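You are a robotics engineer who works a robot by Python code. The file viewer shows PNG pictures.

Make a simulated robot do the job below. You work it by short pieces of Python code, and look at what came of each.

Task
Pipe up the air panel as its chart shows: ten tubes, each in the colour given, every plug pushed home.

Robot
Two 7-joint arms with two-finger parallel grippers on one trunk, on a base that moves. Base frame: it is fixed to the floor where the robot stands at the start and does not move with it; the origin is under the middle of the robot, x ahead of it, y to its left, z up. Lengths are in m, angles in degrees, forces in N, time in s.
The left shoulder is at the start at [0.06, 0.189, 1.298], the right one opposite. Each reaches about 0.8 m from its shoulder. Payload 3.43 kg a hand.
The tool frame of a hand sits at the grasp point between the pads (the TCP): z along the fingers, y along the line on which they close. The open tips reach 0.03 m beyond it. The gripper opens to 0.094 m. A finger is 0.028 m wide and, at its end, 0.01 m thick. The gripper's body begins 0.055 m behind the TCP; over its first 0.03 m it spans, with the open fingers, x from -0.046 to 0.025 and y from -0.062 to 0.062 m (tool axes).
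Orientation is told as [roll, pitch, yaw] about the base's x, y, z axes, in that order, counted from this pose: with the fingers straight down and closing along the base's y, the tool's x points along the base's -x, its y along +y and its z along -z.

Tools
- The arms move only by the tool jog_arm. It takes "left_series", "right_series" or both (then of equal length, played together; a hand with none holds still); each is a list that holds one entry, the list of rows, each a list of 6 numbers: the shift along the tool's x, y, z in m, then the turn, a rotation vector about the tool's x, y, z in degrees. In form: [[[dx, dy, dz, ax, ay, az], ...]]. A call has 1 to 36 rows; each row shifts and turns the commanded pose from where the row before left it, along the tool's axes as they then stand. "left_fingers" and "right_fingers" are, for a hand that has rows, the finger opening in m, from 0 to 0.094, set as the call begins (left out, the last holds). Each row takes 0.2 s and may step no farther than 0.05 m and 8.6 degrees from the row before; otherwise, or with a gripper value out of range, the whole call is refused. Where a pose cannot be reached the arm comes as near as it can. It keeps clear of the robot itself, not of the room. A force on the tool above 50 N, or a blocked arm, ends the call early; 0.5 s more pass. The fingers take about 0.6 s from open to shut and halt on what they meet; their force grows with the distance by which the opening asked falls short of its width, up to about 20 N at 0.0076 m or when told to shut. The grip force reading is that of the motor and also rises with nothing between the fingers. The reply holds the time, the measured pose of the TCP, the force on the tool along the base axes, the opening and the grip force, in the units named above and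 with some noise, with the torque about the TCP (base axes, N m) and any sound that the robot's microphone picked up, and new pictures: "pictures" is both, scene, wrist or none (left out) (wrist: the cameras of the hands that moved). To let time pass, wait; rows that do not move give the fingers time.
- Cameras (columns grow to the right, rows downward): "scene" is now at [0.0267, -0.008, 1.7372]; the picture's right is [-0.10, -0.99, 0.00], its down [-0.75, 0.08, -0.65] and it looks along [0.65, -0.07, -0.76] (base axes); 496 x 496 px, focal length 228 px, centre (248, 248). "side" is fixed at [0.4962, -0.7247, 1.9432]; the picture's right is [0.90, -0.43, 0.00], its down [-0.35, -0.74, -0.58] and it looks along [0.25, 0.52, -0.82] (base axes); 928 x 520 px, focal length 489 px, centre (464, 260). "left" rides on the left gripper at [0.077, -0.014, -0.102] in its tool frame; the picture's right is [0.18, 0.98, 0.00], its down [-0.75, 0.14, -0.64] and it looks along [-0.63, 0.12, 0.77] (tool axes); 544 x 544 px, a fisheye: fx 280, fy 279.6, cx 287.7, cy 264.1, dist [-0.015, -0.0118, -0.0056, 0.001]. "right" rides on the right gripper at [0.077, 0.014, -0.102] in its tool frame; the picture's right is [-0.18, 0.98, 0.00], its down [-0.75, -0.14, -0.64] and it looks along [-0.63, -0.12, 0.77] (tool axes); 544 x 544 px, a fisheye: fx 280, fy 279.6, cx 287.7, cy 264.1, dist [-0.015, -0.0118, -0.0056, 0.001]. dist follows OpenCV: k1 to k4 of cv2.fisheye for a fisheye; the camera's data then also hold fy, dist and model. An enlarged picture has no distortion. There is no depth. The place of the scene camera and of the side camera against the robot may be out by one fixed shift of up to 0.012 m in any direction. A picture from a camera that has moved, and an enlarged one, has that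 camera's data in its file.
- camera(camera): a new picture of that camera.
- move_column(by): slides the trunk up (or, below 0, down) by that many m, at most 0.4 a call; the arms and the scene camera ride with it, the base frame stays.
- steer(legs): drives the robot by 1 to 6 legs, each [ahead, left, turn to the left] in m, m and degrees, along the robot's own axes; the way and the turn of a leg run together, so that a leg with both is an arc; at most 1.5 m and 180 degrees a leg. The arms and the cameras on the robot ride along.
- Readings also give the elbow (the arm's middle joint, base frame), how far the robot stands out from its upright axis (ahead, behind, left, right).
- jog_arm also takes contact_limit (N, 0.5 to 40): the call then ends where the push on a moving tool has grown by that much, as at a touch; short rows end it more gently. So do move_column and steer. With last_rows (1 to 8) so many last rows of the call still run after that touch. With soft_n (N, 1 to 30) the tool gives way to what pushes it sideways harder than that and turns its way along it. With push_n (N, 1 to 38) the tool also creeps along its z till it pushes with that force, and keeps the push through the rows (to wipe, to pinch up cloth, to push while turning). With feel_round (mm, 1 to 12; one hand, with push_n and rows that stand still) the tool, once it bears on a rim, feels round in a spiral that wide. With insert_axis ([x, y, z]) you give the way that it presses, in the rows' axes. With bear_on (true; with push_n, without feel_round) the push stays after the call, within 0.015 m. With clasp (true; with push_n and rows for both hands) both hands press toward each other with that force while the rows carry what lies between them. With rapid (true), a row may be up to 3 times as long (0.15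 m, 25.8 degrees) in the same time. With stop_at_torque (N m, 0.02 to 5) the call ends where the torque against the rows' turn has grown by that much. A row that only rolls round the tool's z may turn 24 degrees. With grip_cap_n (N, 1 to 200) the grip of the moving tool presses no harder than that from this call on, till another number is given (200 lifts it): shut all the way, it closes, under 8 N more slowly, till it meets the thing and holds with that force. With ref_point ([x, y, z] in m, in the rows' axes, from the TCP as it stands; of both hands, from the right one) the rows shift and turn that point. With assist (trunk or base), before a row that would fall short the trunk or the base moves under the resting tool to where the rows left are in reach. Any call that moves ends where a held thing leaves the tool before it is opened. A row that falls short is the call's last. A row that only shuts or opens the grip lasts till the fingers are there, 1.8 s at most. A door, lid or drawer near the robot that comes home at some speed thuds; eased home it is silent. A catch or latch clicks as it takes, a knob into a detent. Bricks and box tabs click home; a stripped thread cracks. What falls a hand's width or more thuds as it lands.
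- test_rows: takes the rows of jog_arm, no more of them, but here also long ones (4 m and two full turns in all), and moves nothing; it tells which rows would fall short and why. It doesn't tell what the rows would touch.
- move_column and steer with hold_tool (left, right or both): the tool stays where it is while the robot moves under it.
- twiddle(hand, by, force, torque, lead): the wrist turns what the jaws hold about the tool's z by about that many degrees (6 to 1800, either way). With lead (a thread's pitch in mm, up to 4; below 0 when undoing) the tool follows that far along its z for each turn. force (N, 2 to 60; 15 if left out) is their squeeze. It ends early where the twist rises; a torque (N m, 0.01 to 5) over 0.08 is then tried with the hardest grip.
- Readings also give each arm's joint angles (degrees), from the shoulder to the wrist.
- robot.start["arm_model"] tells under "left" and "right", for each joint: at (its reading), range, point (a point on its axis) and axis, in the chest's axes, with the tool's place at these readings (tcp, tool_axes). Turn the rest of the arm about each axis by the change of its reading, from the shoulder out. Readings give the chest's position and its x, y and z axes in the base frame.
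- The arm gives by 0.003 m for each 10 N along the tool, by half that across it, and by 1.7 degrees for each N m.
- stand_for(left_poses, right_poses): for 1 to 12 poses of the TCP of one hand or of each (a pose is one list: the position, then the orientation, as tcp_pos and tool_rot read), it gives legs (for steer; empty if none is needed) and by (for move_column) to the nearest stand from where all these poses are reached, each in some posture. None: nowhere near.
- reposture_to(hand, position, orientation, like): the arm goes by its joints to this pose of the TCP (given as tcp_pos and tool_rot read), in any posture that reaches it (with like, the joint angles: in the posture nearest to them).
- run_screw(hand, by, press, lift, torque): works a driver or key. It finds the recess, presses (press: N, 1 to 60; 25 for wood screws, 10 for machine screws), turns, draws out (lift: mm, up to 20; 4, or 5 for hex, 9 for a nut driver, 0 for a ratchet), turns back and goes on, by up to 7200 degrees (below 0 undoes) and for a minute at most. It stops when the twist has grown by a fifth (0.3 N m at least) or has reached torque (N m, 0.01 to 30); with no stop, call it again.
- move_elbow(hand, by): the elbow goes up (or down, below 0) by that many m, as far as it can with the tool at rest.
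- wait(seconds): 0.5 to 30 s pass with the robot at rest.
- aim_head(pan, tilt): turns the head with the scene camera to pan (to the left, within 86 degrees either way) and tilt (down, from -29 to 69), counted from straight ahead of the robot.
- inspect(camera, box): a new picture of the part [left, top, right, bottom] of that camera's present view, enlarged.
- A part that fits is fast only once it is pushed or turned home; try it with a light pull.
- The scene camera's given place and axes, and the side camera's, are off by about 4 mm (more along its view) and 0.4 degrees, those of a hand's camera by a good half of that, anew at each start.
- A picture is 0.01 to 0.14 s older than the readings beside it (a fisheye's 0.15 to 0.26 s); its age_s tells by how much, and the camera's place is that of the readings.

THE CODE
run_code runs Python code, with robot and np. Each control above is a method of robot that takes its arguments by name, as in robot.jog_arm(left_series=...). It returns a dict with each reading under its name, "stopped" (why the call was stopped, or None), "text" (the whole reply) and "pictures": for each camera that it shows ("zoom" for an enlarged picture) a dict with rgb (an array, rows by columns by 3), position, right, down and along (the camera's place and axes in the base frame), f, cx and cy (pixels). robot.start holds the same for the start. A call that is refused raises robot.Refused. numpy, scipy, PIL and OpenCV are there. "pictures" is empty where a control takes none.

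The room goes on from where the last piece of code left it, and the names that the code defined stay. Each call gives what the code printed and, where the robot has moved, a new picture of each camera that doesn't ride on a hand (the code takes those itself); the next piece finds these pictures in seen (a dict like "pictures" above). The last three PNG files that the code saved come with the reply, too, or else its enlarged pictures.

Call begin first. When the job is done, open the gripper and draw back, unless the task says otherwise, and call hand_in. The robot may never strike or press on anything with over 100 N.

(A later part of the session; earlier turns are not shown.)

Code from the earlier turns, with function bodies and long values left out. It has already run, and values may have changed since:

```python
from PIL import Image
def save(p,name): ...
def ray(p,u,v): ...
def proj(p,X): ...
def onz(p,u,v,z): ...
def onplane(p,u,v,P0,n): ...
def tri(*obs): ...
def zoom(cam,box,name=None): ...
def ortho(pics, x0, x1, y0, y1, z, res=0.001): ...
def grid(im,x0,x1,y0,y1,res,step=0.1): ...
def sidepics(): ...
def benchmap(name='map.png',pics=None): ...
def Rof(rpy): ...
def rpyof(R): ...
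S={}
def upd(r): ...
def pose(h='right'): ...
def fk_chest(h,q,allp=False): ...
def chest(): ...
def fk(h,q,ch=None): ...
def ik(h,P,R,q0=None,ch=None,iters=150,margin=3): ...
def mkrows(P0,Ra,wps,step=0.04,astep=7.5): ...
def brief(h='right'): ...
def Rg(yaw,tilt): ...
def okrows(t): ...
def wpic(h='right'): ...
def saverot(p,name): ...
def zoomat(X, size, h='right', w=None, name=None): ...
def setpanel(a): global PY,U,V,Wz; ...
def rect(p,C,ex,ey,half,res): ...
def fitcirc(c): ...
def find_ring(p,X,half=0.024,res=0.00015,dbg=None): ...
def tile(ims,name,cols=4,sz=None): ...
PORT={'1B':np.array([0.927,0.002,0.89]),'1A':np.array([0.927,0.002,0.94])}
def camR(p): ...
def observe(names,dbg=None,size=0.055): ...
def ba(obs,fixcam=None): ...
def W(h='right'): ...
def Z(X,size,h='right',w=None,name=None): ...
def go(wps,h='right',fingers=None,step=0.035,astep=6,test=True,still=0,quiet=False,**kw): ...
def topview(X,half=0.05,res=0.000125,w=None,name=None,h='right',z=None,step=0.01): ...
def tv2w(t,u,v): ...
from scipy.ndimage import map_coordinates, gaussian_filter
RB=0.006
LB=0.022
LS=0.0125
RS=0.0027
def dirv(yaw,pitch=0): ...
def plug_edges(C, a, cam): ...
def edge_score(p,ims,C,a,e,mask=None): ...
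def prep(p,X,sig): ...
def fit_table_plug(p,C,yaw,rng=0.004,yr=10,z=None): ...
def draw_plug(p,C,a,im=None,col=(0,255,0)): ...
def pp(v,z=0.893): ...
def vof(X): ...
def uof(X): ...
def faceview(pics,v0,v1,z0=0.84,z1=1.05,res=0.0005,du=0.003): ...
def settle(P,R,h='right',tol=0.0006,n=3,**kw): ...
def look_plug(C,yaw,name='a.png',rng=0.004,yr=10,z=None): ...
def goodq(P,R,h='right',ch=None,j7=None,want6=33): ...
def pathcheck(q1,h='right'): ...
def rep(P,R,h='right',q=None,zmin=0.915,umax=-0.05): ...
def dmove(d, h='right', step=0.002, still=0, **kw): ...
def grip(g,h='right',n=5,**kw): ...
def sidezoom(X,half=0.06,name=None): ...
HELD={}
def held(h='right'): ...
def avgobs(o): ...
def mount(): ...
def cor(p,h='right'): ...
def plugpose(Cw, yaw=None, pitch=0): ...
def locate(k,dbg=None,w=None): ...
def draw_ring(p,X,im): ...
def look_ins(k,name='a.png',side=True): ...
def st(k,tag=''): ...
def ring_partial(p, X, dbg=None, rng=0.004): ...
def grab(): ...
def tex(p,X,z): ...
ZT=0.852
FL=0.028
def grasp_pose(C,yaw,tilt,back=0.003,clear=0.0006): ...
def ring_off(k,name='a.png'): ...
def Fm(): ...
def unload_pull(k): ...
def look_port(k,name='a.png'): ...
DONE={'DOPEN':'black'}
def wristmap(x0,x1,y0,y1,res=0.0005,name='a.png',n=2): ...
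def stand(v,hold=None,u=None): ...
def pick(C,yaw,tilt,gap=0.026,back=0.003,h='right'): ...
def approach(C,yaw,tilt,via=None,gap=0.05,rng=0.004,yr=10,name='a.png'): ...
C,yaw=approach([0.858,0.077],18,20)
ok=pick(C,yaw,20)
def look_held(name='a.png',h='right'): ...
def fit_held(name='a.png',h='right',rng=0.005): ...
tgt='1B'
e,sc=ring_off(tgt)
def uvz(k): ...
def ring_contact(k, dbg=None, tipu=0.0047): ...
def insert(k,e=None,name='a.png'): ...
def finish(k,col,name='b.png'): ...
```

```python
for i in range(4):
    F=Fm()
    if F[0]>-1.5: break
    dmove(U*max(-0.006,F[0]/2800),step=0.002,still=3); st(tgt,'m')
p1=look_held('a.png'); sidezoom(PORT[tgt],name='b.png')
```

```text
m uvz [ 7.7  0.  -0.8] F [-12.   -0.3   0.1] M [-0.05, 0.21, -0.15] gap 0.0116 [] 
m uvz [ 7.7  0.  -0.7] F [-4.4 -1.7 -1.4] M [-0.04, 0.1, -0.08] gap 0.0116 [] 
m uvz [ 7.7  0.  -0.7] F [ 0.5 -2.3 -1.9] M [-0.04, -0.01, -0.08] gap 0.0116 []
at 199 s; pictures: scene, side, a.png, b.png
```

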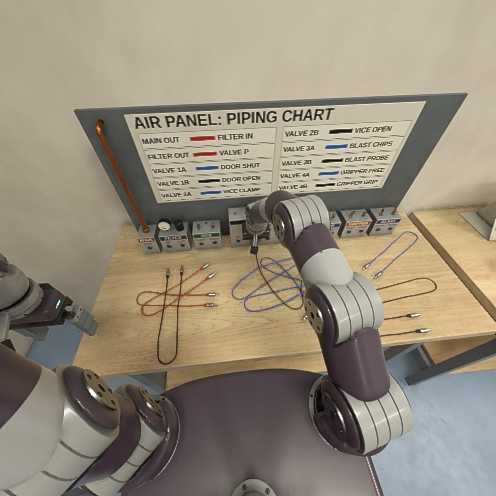

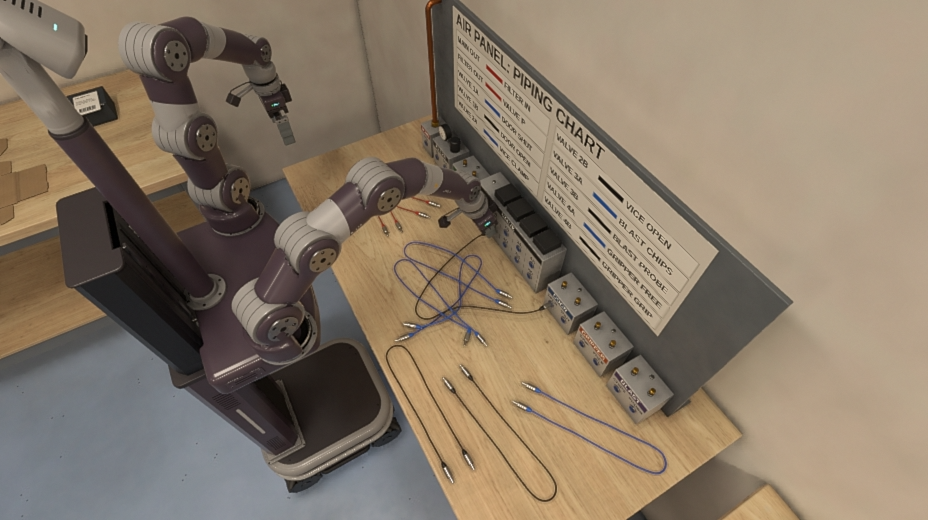

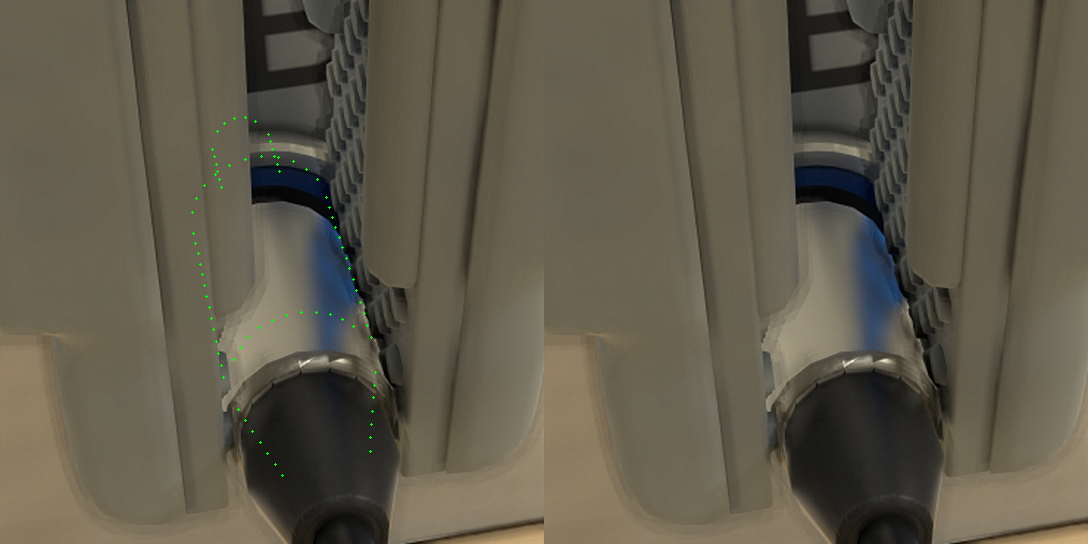

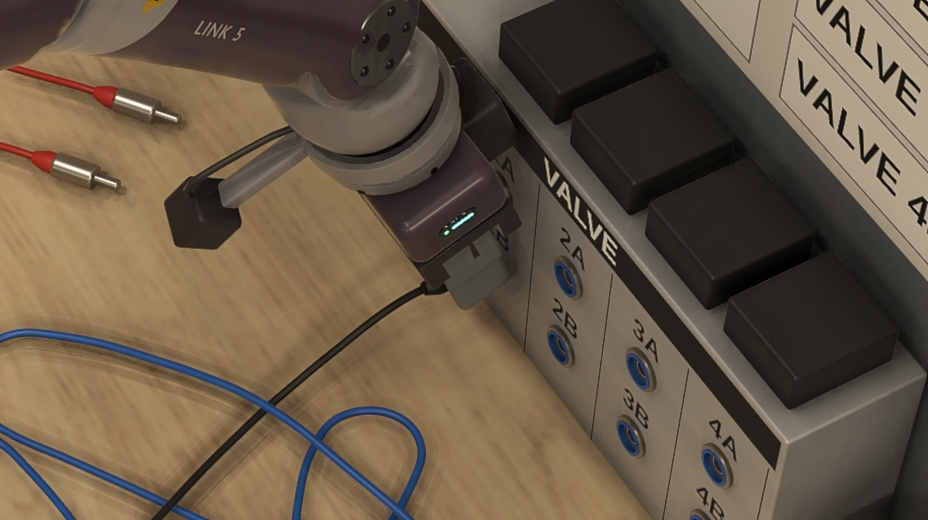

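```python
def regrip_push(k,ushoulder=None,down=0.007):
    # the plug stands in the bore at the catch: take it again with the full pad width
    F=Fm(); grip(0.021)
    t=np.radians(HELD['tilt']); want=0.014*np.cos(t)+FL*np.sin(t)+0.004; P,R=pose()
    Cw=PORT[k]+U*(0.0008 if ushoulder is None else ushoulder); have=(Cw-P)@U
    dmove(U*(have-want)-Wz*down+V*np.clip(F[1]/3000,-0.001,0.001),step=0.003,still=1)
    grip(0.0); P,R=pose(); Cl=R.T@(Cw-P); Cl[1]=0; HELD['C']=Cl; st(k,'m regrip')
    snap=False
    for i in range(14):
        r=dmove(U*0.0018,step=0.001,still=3); st(k,'m')
        if 'heard' in r: snap='snap' in r['heard']
        if snap or -Fm()[0]>24: break
    if snap and -Fm()[0]<14: dmove(U*0.002,step=0.001,still=3); st(k,'m seat')
    return snap
if regrip_push(tgt): finish(tgt,'black')
else: look_held('a.png')
```

```text
m regrip uvz [ 0.8  0.2 -0. ] F [-0.   0.2  0.1] M [0.06, 0.01, -0.05] gap 0.0117 [] 
m uvz [0.9 0.2 0.1] F [-4.9 -0.5  0.8] M [-0.06, 0.07, -0.04] gap 0.0117 [] 
m uvz [0.9 0.1 0. ] F [-7.9 -0.5  1.9] M [-0.01, 0.13, -0.02] gap 0.0118 [] 
m uvz [ 1.2 -0.   0.1] F [-9.5  0.   1.5] M [0.01, 0.13, -0.01] gap 0.0118 [] 
m uvz [2.9 1.3 0.2] F [-12.1   0.5   1.2] M [-0.05, 0.19, -0.01] gap 0.0118 [] 
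m uvz [ 5.8 -0.9 -0.8] F [-9.8 -0.1  1.9] M [-0.08, 0.13, 0.03] gap 0.0118 ['heard: snap'] 
m seat uvz [ 6.3 -0.2 -0.2] F [-11.2  -0.3   1.1] M [0.0, 0.16, 0.0] gap 0.0118 [] 
m pull uvz [ 6.4 -0.2 -0.3] F [ 3.1  0.5 -0.2] M [0.0, -0.06, -0.01] gap 0.0118 [] 
DONE {'DOPEN': 'black', '1B': 'black'}
at 218 s; pictures: scene, side, b.png
```

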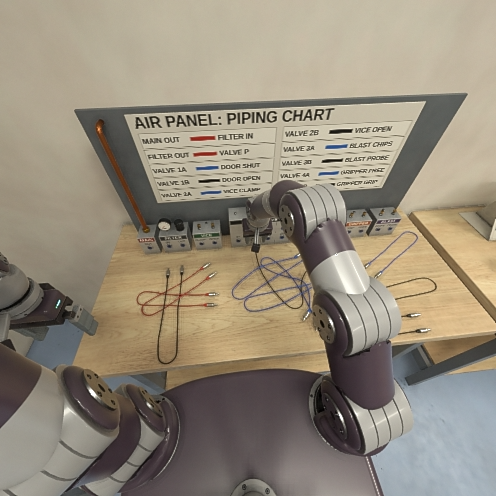

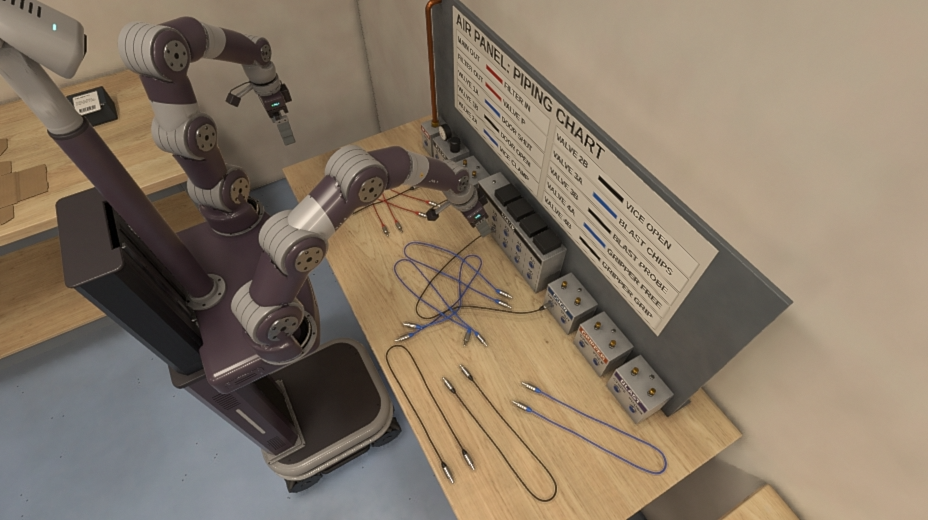

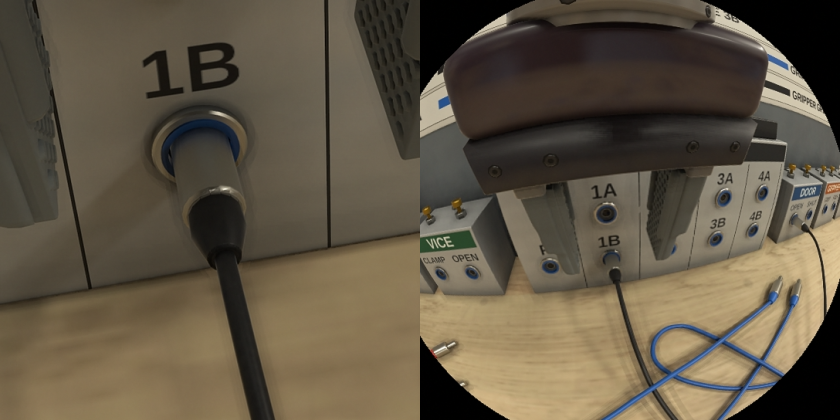

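```python
go(([0.74,0.0,1.05],Rg(5,10)),fingers=0.094)
pl0=robot.start['pictures']['left']; sd0=robot.start['pictures']['side']
print('other table corner',tri((pl0,442,131),(sd0,162,62)))
print('leg foot',tri((pl0,378,85),(sd0,258,287)), onz(sd0,258,287,0))
print('floor/wall line',onz(sd0,288,180,0),onz(sd0,225,200,0),onz(pl0,432,248,0))
r=upd(robot.aim_head(pan=70,tilt=50)); save(r['pictures']['scene'],'a.png'); hp=r['pictures']['scene']
r=robot.camera(camera='left'); saverot(r['pictures']['left'],'b.png')
r=upd(robot.aim_head(pan=0,tilt=50))
```

```text
right t=219.9 pos[0.7397, -0.0036, 1.0508] rot[0.3, -10.2, 5.2] F[0.4, -0.2, 0.8] gap 0.0934 grip 0.1 q[-15.9, 13.2, 17.0, 98.5, -3.6, 41.2, 18.0] stop=None
other table corner (array([0.2467, 0.4279, 1.3   ]), [0.0688, 0.0688])
leg foot (array([ 0.1375,  0.7874, -0.0005]), [0.0068, 0.0068]) [0.144  0.7894 0.    ]
floor/wall line [0.4367 1.4184 0.    ] [0.098  1.4151 0.    ] [0.9885 1.4972 0.    ]
at 224 s; pictures: scene, side, a.png, b.png
```

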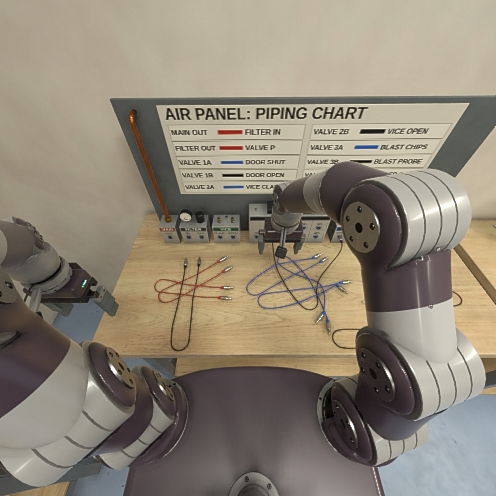

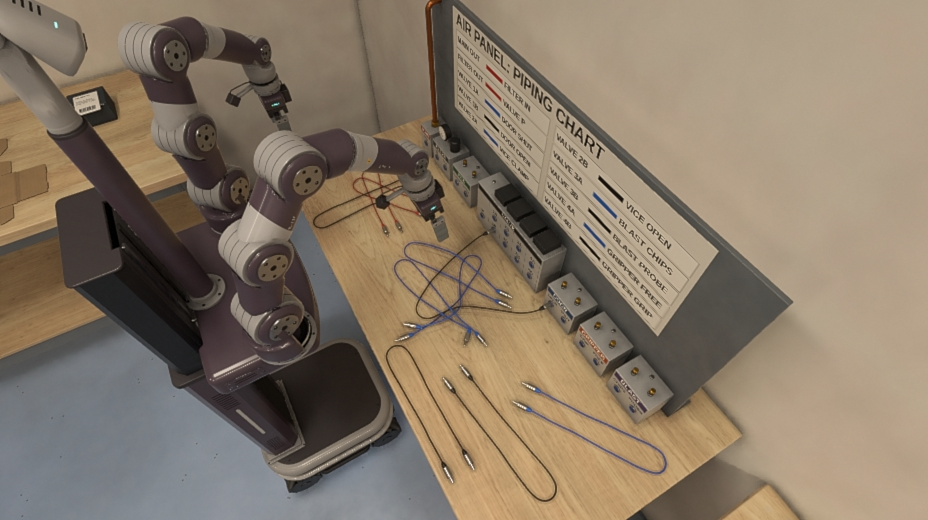

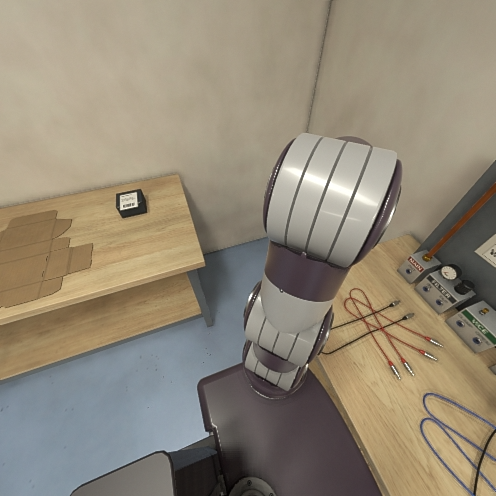

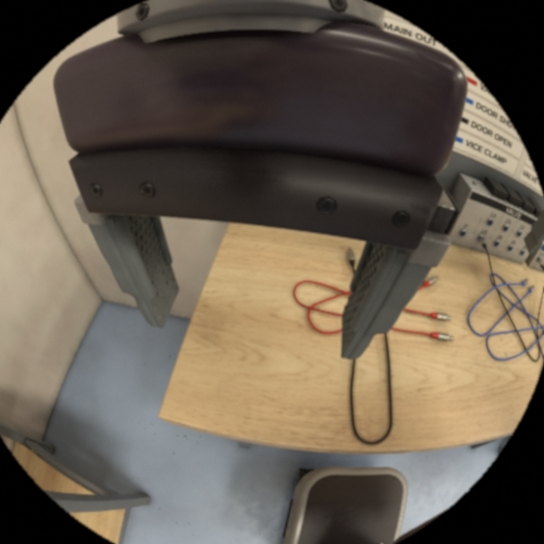

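```python
def insert(k,e=None,name='a.png'):
    dbg=[]
    if e is not None:
        dmove(e+U*max(0,-0.0135-uvz(k)[0]),step=0.002)
    for it in range(4):
        dmove(U*(0.001-uvz(k)[0]),step=0.001,contact_limit=3); st(k,'touch')
        u0=uvz(k)[0]
        if u0>-0.0035: u0=-0.0068; break
        if u0<-0.0115: print('touch too early'); tile(dbg or [W()['rgb'][::-1,::-1]],name); return False
        e,sc=ring_contact(k,dbg); print('   needed v,z %.1f %.1f score %.0f'%(e@V*1e3,e[2]*1e3,sc))
        if np.linalg.norm(e)<0.0011 or sc<8 or it==3: break
        dmove(-U*0.002,step=0.002); dmove(e,step=0.002)
    snap=False; log=[]
    if dbg: tile(dbg,name,sz=240)
    for i in range(20):
        r=dmove(U*0.0018,step=0.001,still=3); F=Fm(); u=uvz(k)[0]; log.append('%.1f:%s'%(u*1e3,np.round(F).astype(int).tolist()))
        if 'heard' in r: snap='snap' in r['heard']; log.append(r['heard'])
        if snap: break
        if -F[0]>8 and u<u0+0.0015: print(' '.join(log)); print('NOT ENTERING'); dmove(-U*0.006,step=0.002,still=3); return False
        if -F[0]>19 or u>u0+0.0115: break
    print(' '.join(log))
    if snap:
        if -Fm()[0]<14: dmove(U*0.0015,step=0.001,still=3); st(k,'m seat')
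        return True
    for i in range(4):
        if Fm()[0]>-1.5: break
        dmove(U*max(-0.006,Fm()[0]/2800),step=0.002,still=3)
    HELD['u0']=u0; print('NO SNAP YET'); look_held(name); return False
stand(0.30)
go(([0.74,0.25,1.05],Rg(5,3)),still=2)
wristmap(0.45,0.92,0.0,0.5);
```

```text
stand [0.2518, 0.2492, 4.9] u,v -0.640 0.298 None
right t=226.9 pos[0.7396, 0.2519, 1.0492] rot[-0.1, -2.9, 4.8] F[0.8, 0.6, -0.8] gap 0.0934 grip 0.2 q[-20.0, 25.2, 12.4, 84.7, -1.4, 55.0, 20.8] stop=None
at 227 s; pictures: scene, side, a.png
```

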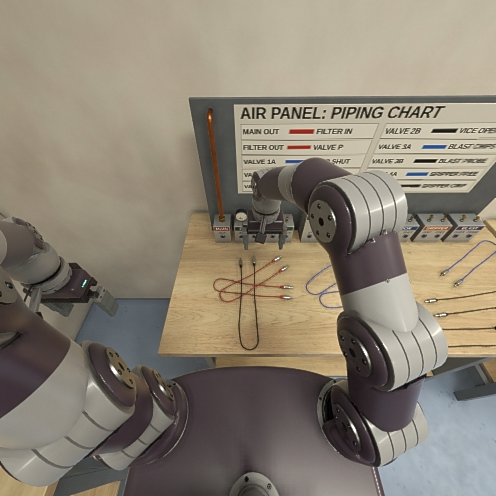

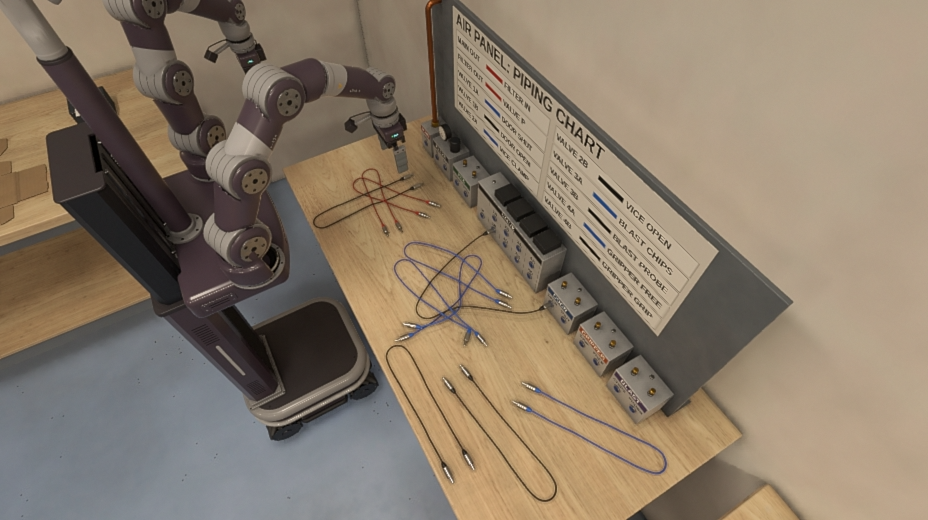

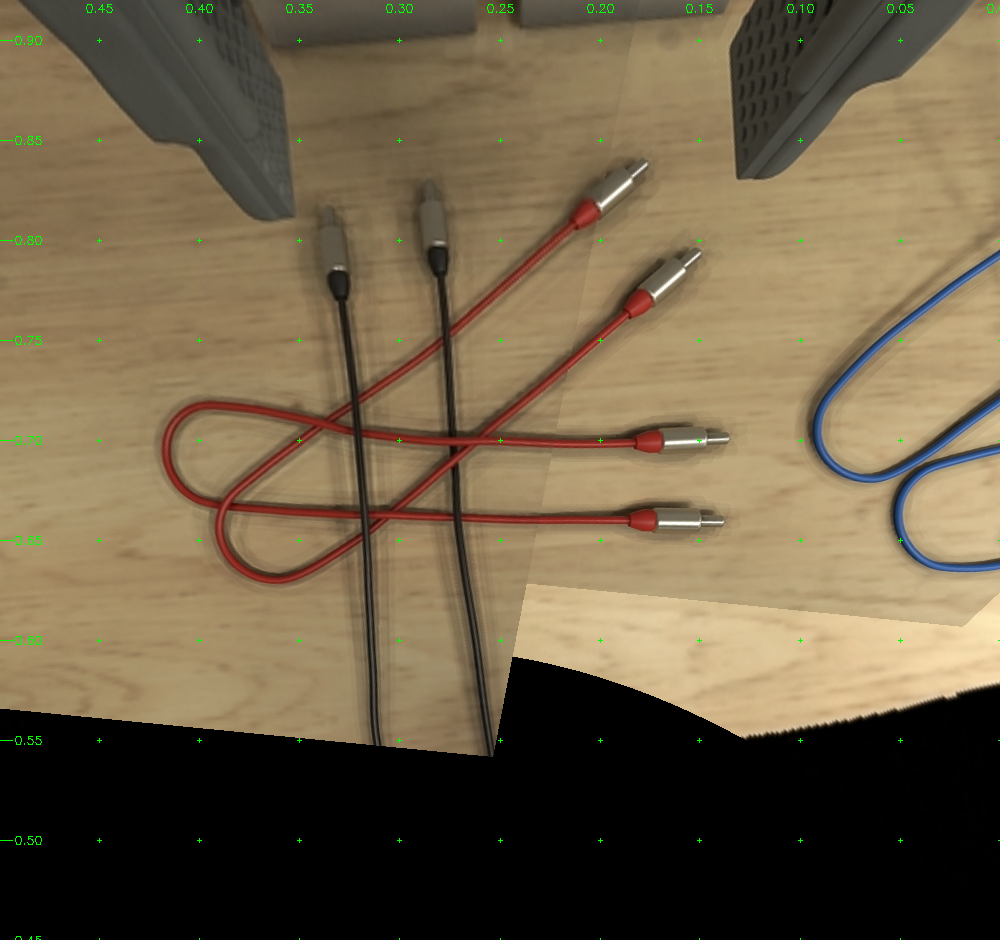

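```python
stand(0.38,u=-0.80)
go([([0.58,0.29,1.02],Rg(5,0)),([0.56,0.28,0.98],Rg(5,-3))],still=2)
wristmap(0.44,0.64,0.17,0.39,res=0.0004,n=1);
```

```text
stand [0.0853, 0.3185, 4.7] u,v -0.800 0.383 None
right t=230.3 pos[0.559, 0.2807, 0.9771] rot[0.1, 3.1, 5.0] F[0.2, 0.3, 0.3] gap 0.0934 grip 0.1 q[-15.0, 28.3, 17.5, 88.3, 1.0, 48.7, 13.8] stop=None
at 230 s; pictures: scene, side, a.png
```

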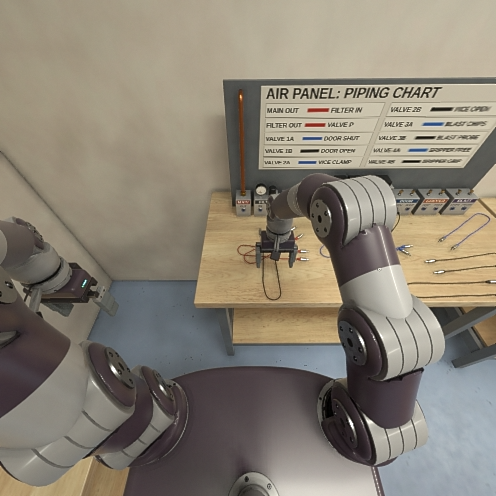

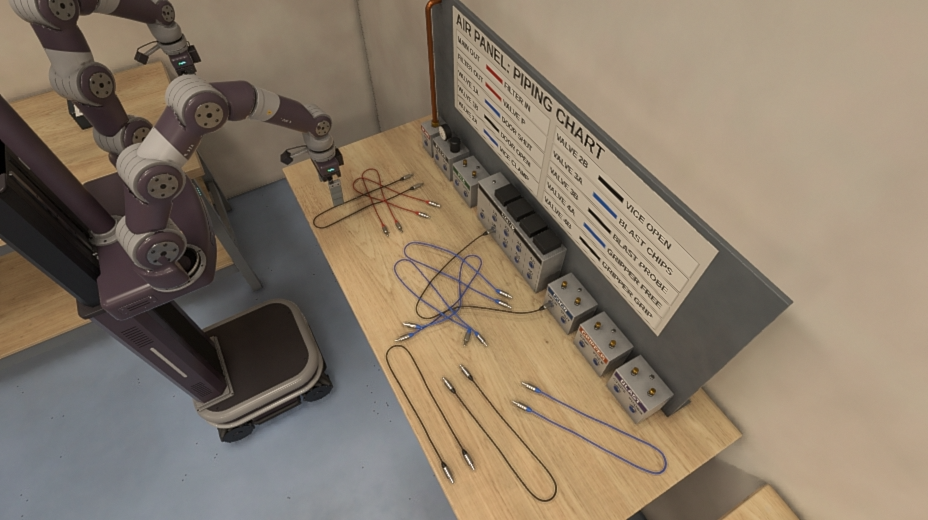

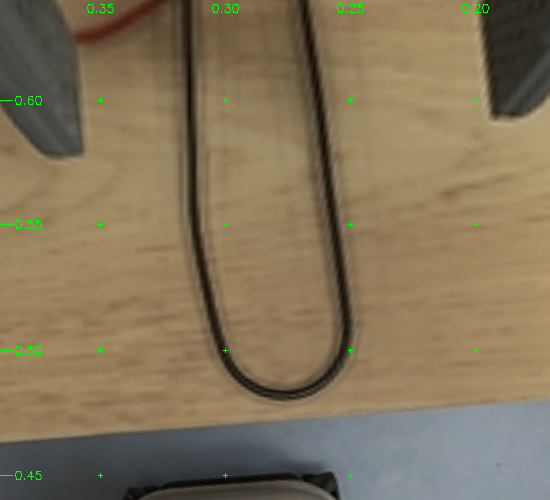

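```python
def pinch(X,yaw,tilt=0,gap=0.02,above=0.05):
    t=np.radians(tilt); R=Rg(yaw,tilt); P=np.array([X[0],X[1],ZT+FL*np.cos(t)+0.014*abs(np.sin(t))])-dirv(yaw)*FL*np.sin(t)
    go((P+[0,0,above],R),fingers=gap,quiet=True,still=1)
    go((P+[0,0,0.008],R),quiet=True,step=0.006,contact_limit=3)
    if S['stopped']: print('EARLY TOUCH',brief()); return False
    dmove([0,0,-0.013],step=0.0008,contact_limit=2.0); print('touch dz %.1f'%((pose()[0][2]-P[2])*1e3),bool(S['stopped']))
    grip(0.0); print('gap',S['right_finger_gap']); return S['right_finger_gap']>0.001
ok=pinch([0.527,0.2525],6)
if ok:
    go([([0.50,0.25,0.92],Rg(5,0)),([0.45,0.25,0.97],Rg(5,0))],step=0.008,still=2)
    zoom('side',[270,130,470,260],'a.png')
```

```text
touch dz 0.8 True
gap 0.0032
right t=241.7 pos[0.4501, 0.2499, 0.9697] rot[0.3, -0.3, 5.1] F[0.1, -0.1, -0.2] gap 0.0032 grip 19.8 q[-16.8, 7.5, 27.0, 114.9, 0.4, 30.2, 15.9] stop=None
at 242 s; pictures: scene, side, a.png
```

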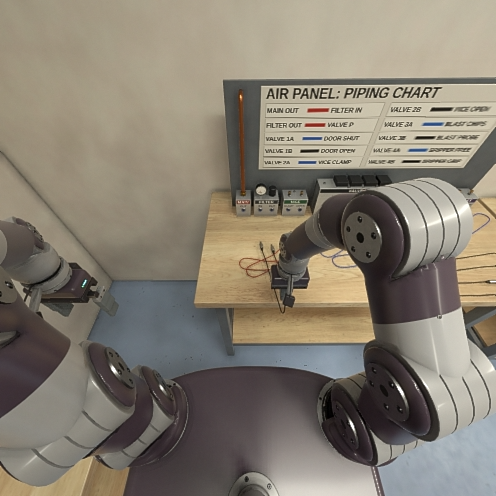

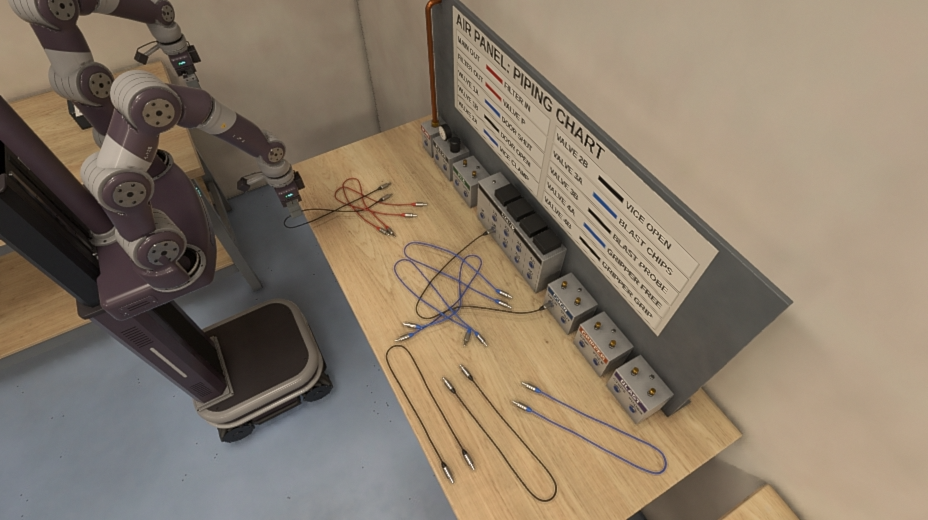

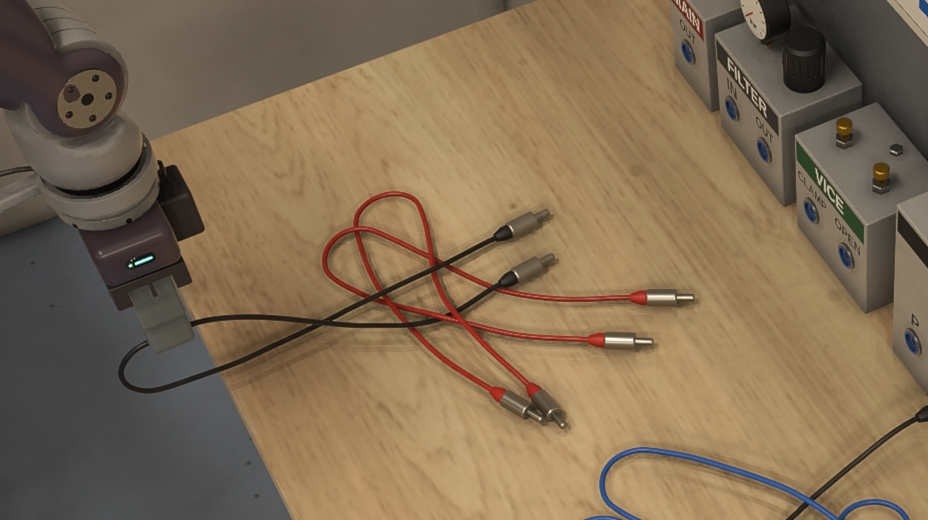

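```python
go([([0.52,0.26,1.03],Rg(5,0)),([0.57,0.27,1.08],Rg(5,5))],step=0.008,still=2)
r=upd(robot.move_column(by=0.06)); print(brief())
zoom('side',[270,110,490,260],'a.png')
w=W(); saverot(Z([0.65,0.27,0.88],0.25,w=w),'b.png')
```

```text
right t=248.2 pos[0.571, 0.2689, 1.0798] rot[-0.5, -5.0, 5.0] F[1.8, -0.8, 0.7] gap 0.0032 grip 20.4 q[-14.3, 18.0, 12.8, 89.6, -2.0, 54.8, 15.0] stop=None
right t=249.6 pos[0.5699, 0.2688, 1.1392] rot[-0.5, -5.0, 5.0] F[0.1, 0.0, -0.7] gap 0.0032 grip 20.3 q[-14.2, 17.9, 12.8, 89.4, -2.0, 55.1, 14.9] stop=None
at 250 s; pictures: scene, side, a.png, b.png
```

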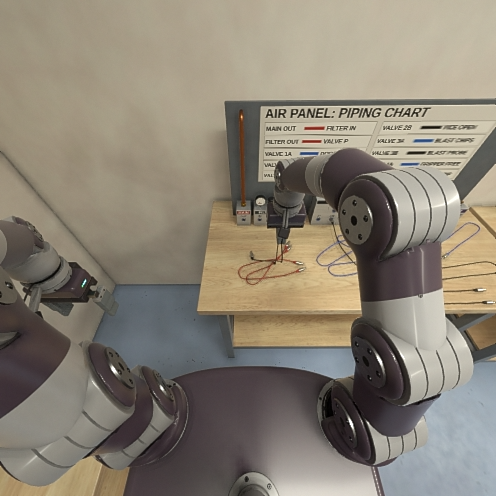

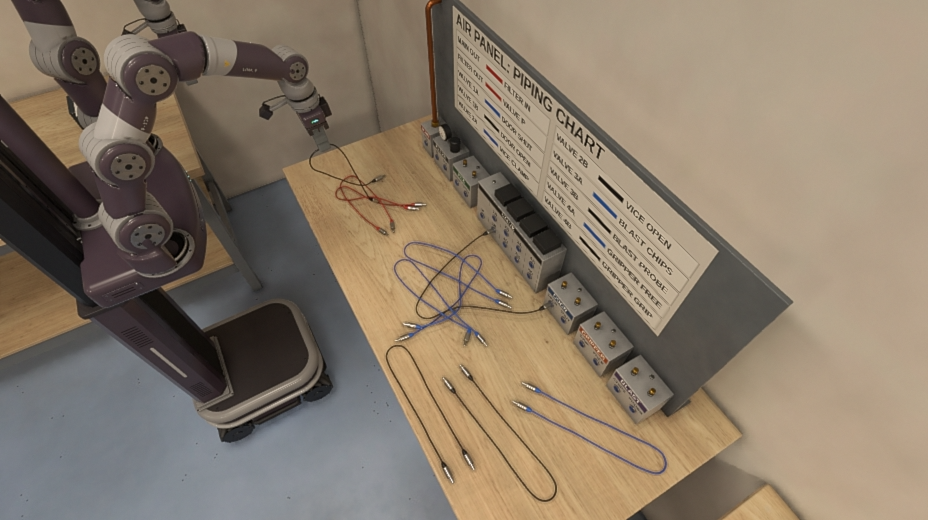

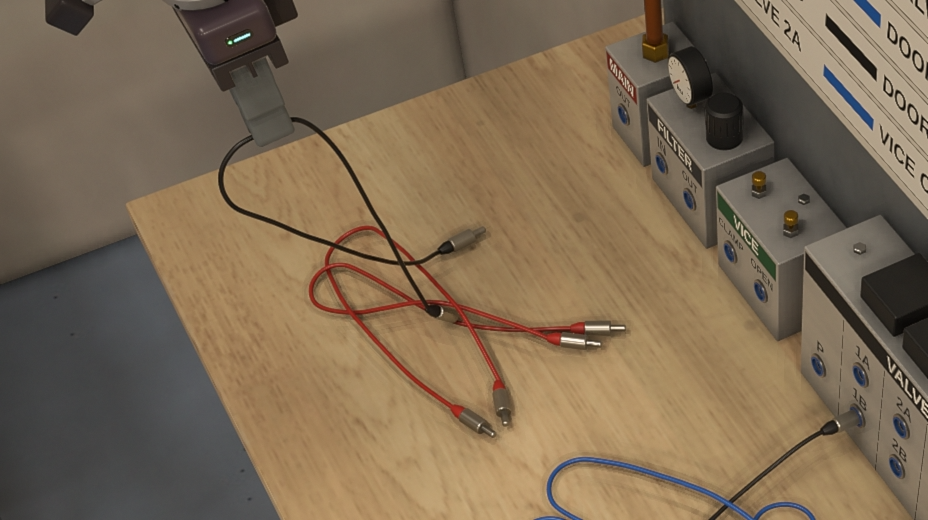

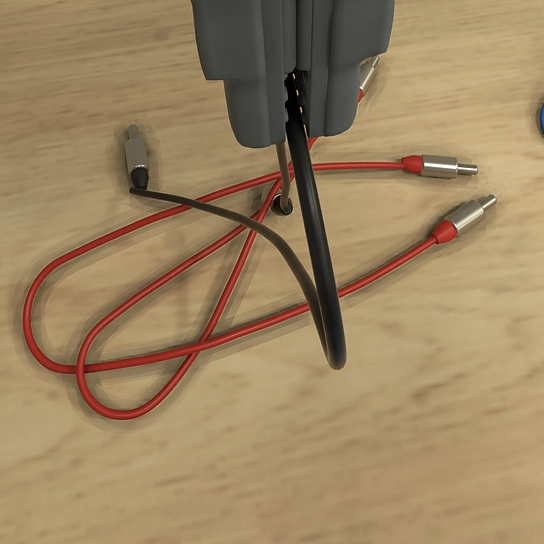

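```python
r=upd(robot.move_column(by=0.05)); r=upd(robot.move_column(by=0.04)); r=upd(robot.wait(seconds=1.5)); print(brief())
zoom('side',[260,90,500,260],'a.png')
```

```text
right t=255.0 pos[0.5694, 0.27, 1.229] rot[-0.5, -5.0, 5.0] F[0.5, 0.5, -1.1] gap 0.0032 grip 19.9 q[-14.2, 17.6, 13.6, 89.1, -2.0, 54.9, 14.9] stop=None
at 255 s; pictures: scene, side, a.png
```

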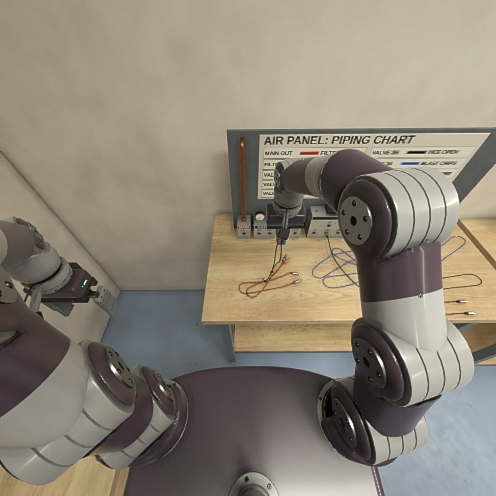

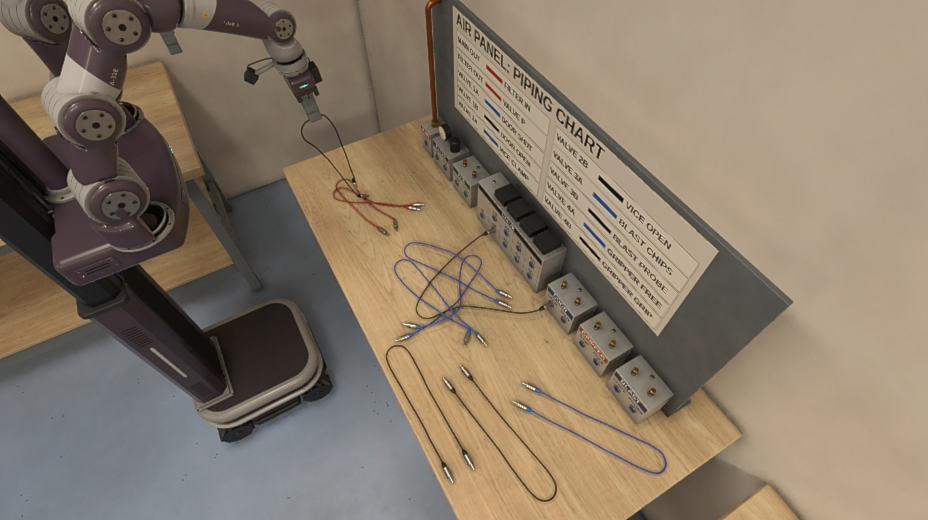

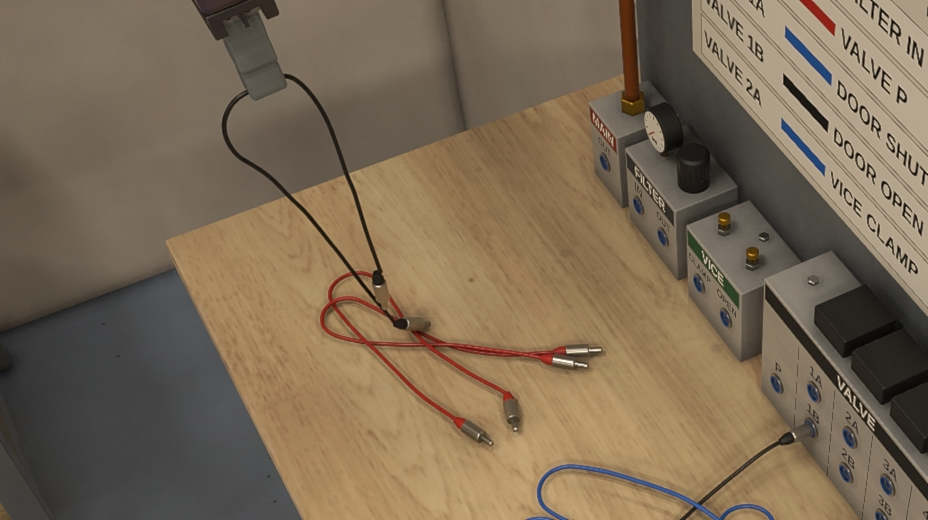

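```python
r=upd(robot.move_column(by=0.05))
go(([0.60,0.20,1.275],Rg(5,8)),step=0.01)
stand(0.28)
go(([0.78,0.125,1.275],Rg(5,10)),step=0.01); r=upd(robot.wait(seconds=2.0)); print(brief())
zs=zoom('side',[330,60,590,280],'a.png')
w=W(); zw=Z([0.82,0.12,0.9],0.25,w=w); saverot(zw,'b.png')
```

```text
right t=262.3 pos[0.5995, 0.1997, 1.276] rot[0.2, -8.0, 5.1] F[-0.7, -0.3, -0.4] gap 0.0032 grip 20.0 q[-3.8, 18.2, 13.1, 89.1, -0.3, 51.6, 3.4] stop=None
stand [0.2508, 0.2289, 4.2] u,v -0.639 0.280 None
right t=265.6 pos[0.7796, 0.1256, 1.2748] rot[0.1, -10.1, 5.1] F[0.8, 0.4, -0.5] gap 0.0032 grip 19.4 q[-5.6, 19.1, 13.1, 88.0, -1.1, 49.6, 5.7] stop=None
right t=267.6 pos[0.7801, 0.1252, 1.2748] rot[0.1, -10.1, 5.1] F[0.1, 0.7, -0.9] gap 0.0032 grip 20.4 q[-5.6, 19.2, 13.1, 87.9, -1.1, 49.7, 5.6] stop=None
at 268 s; pictures: scene, side, a.png, b.png
```

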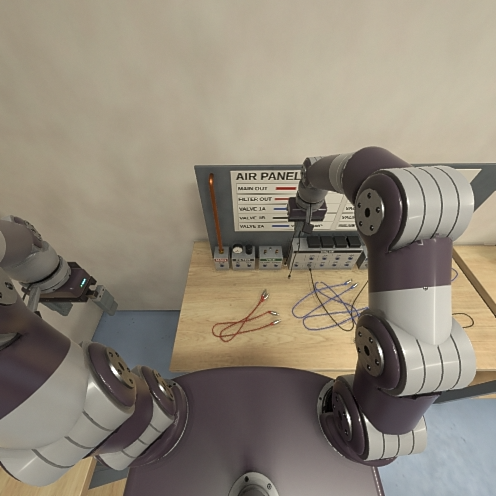

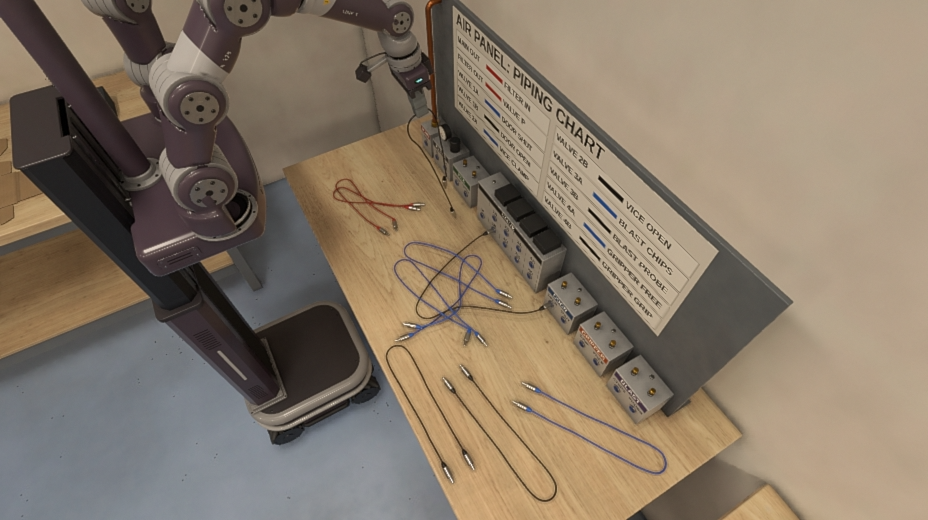

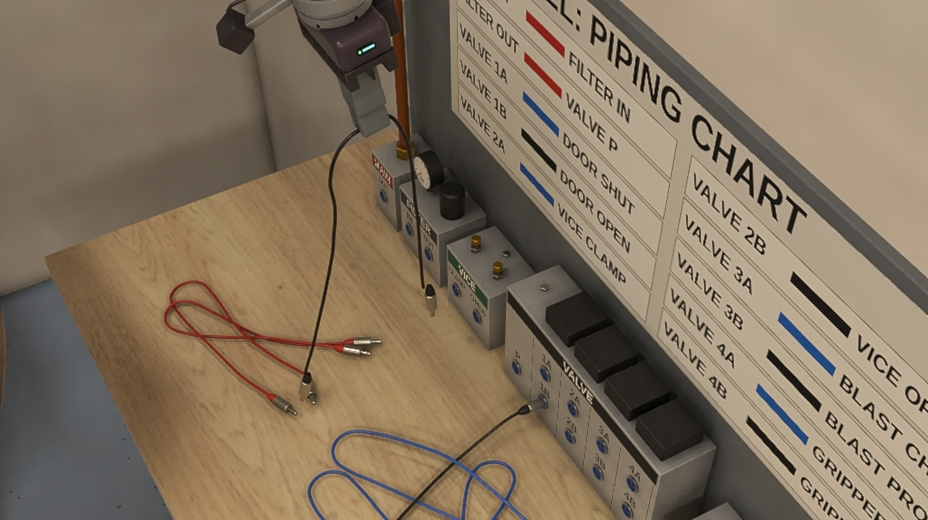

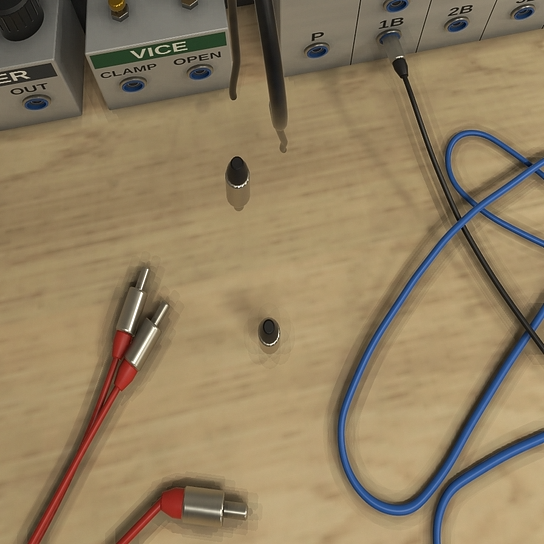

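```python
r=upd(robot.wait(seconds=12)); ims=[]
for i in range(3):
    r=upd(robot.wait(seconds=0.5 if i else 0.7)); ims.append(zoom('side',[370,90,500,250])['rgb'][:,250:680])
tile(ims,'a.png')
```

```text
at 286 s; pictures: scene, side, a.png
```

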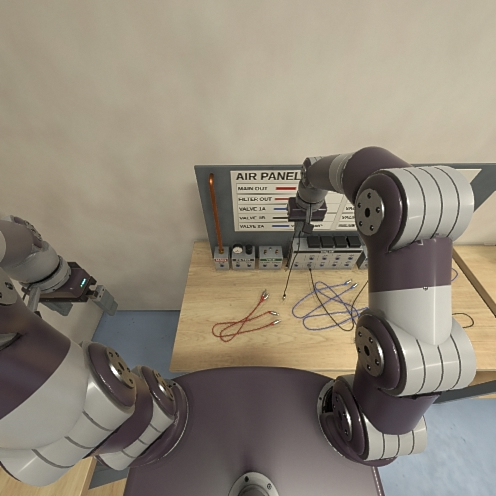

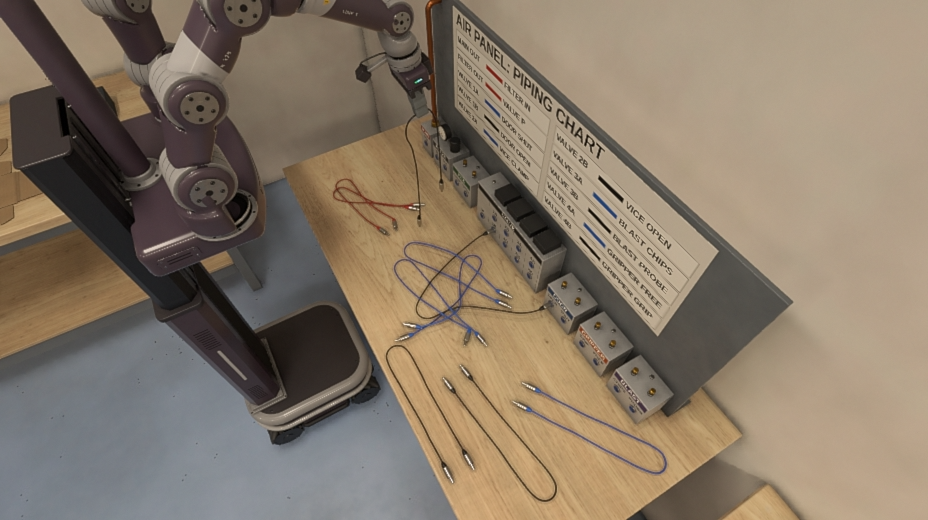

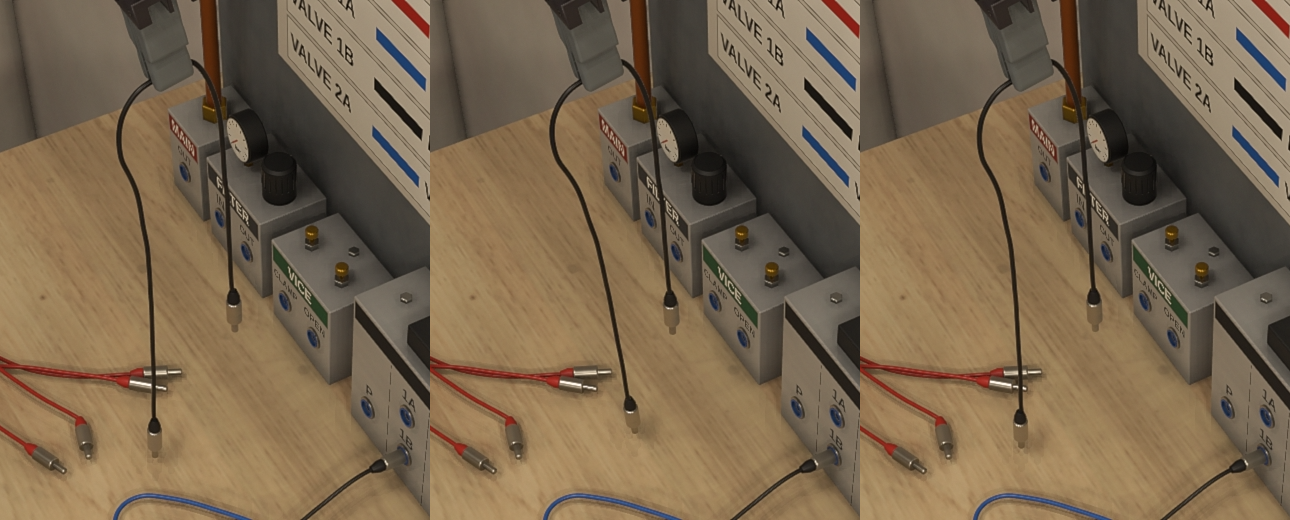

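```python
go([([0.83,0.075,1.275],Rg(5,10)),([0.83,0.075,1.25],Rg(5,10))],step=0.003)
go([([0.80,0.10,1.21],Rg(5,10)),([0.78,0.13,1.185],Rg(5,10)),([0.73,0.13,1.13],Rg(5,10))],step=0.006)
r=upd(robot.move_column(by=-0.12,hold_tool='right'))
zoom('side',[330,120,590,280],'a.png')
go([([0.66,0.125,1.05],Rg(5,8)),([0.60,0.12,0.96],Rg(5,5)),([0.575,0.12,0.91],Rg(5,0))],step=0.01)
zoom('side',[300,140,560,290],'b.png')
```

```text
right t=296.6 pos[0.829, 0.0731, 1.2517] rot[-0.2, -9.9, 4.8] F[0.6, -0.4, -0.5] gap 0.0032 grip 19.7 q[1.6, 29.3, 11.5, 77.8, 0.2, 51.4, -1.9] stop=None
right t=303.2 pos[0.7309, 0.1294, 1.1296] rot[-0.2, -9.9, 4.8] F[1.9, 0.0, 0.1] gap 0.0032 grip 19.7 q[-7.8, 21.7, 27.4, 99.1, -4.0, 21.9, 11.2] stop=None
right t=312.3 pos[0.5748, 0.1198, 0.91] rot[0.1, -0.3, 5.1] F[0.0, -0.1, 0.4] gap 0.0032 grip 20.1 q[-11.9, 23.1, 40.8, 116.2, -8.8, -0.4, 20.1] stop=None
at 312 s; pictures: scene, side, a.png, b.png
```

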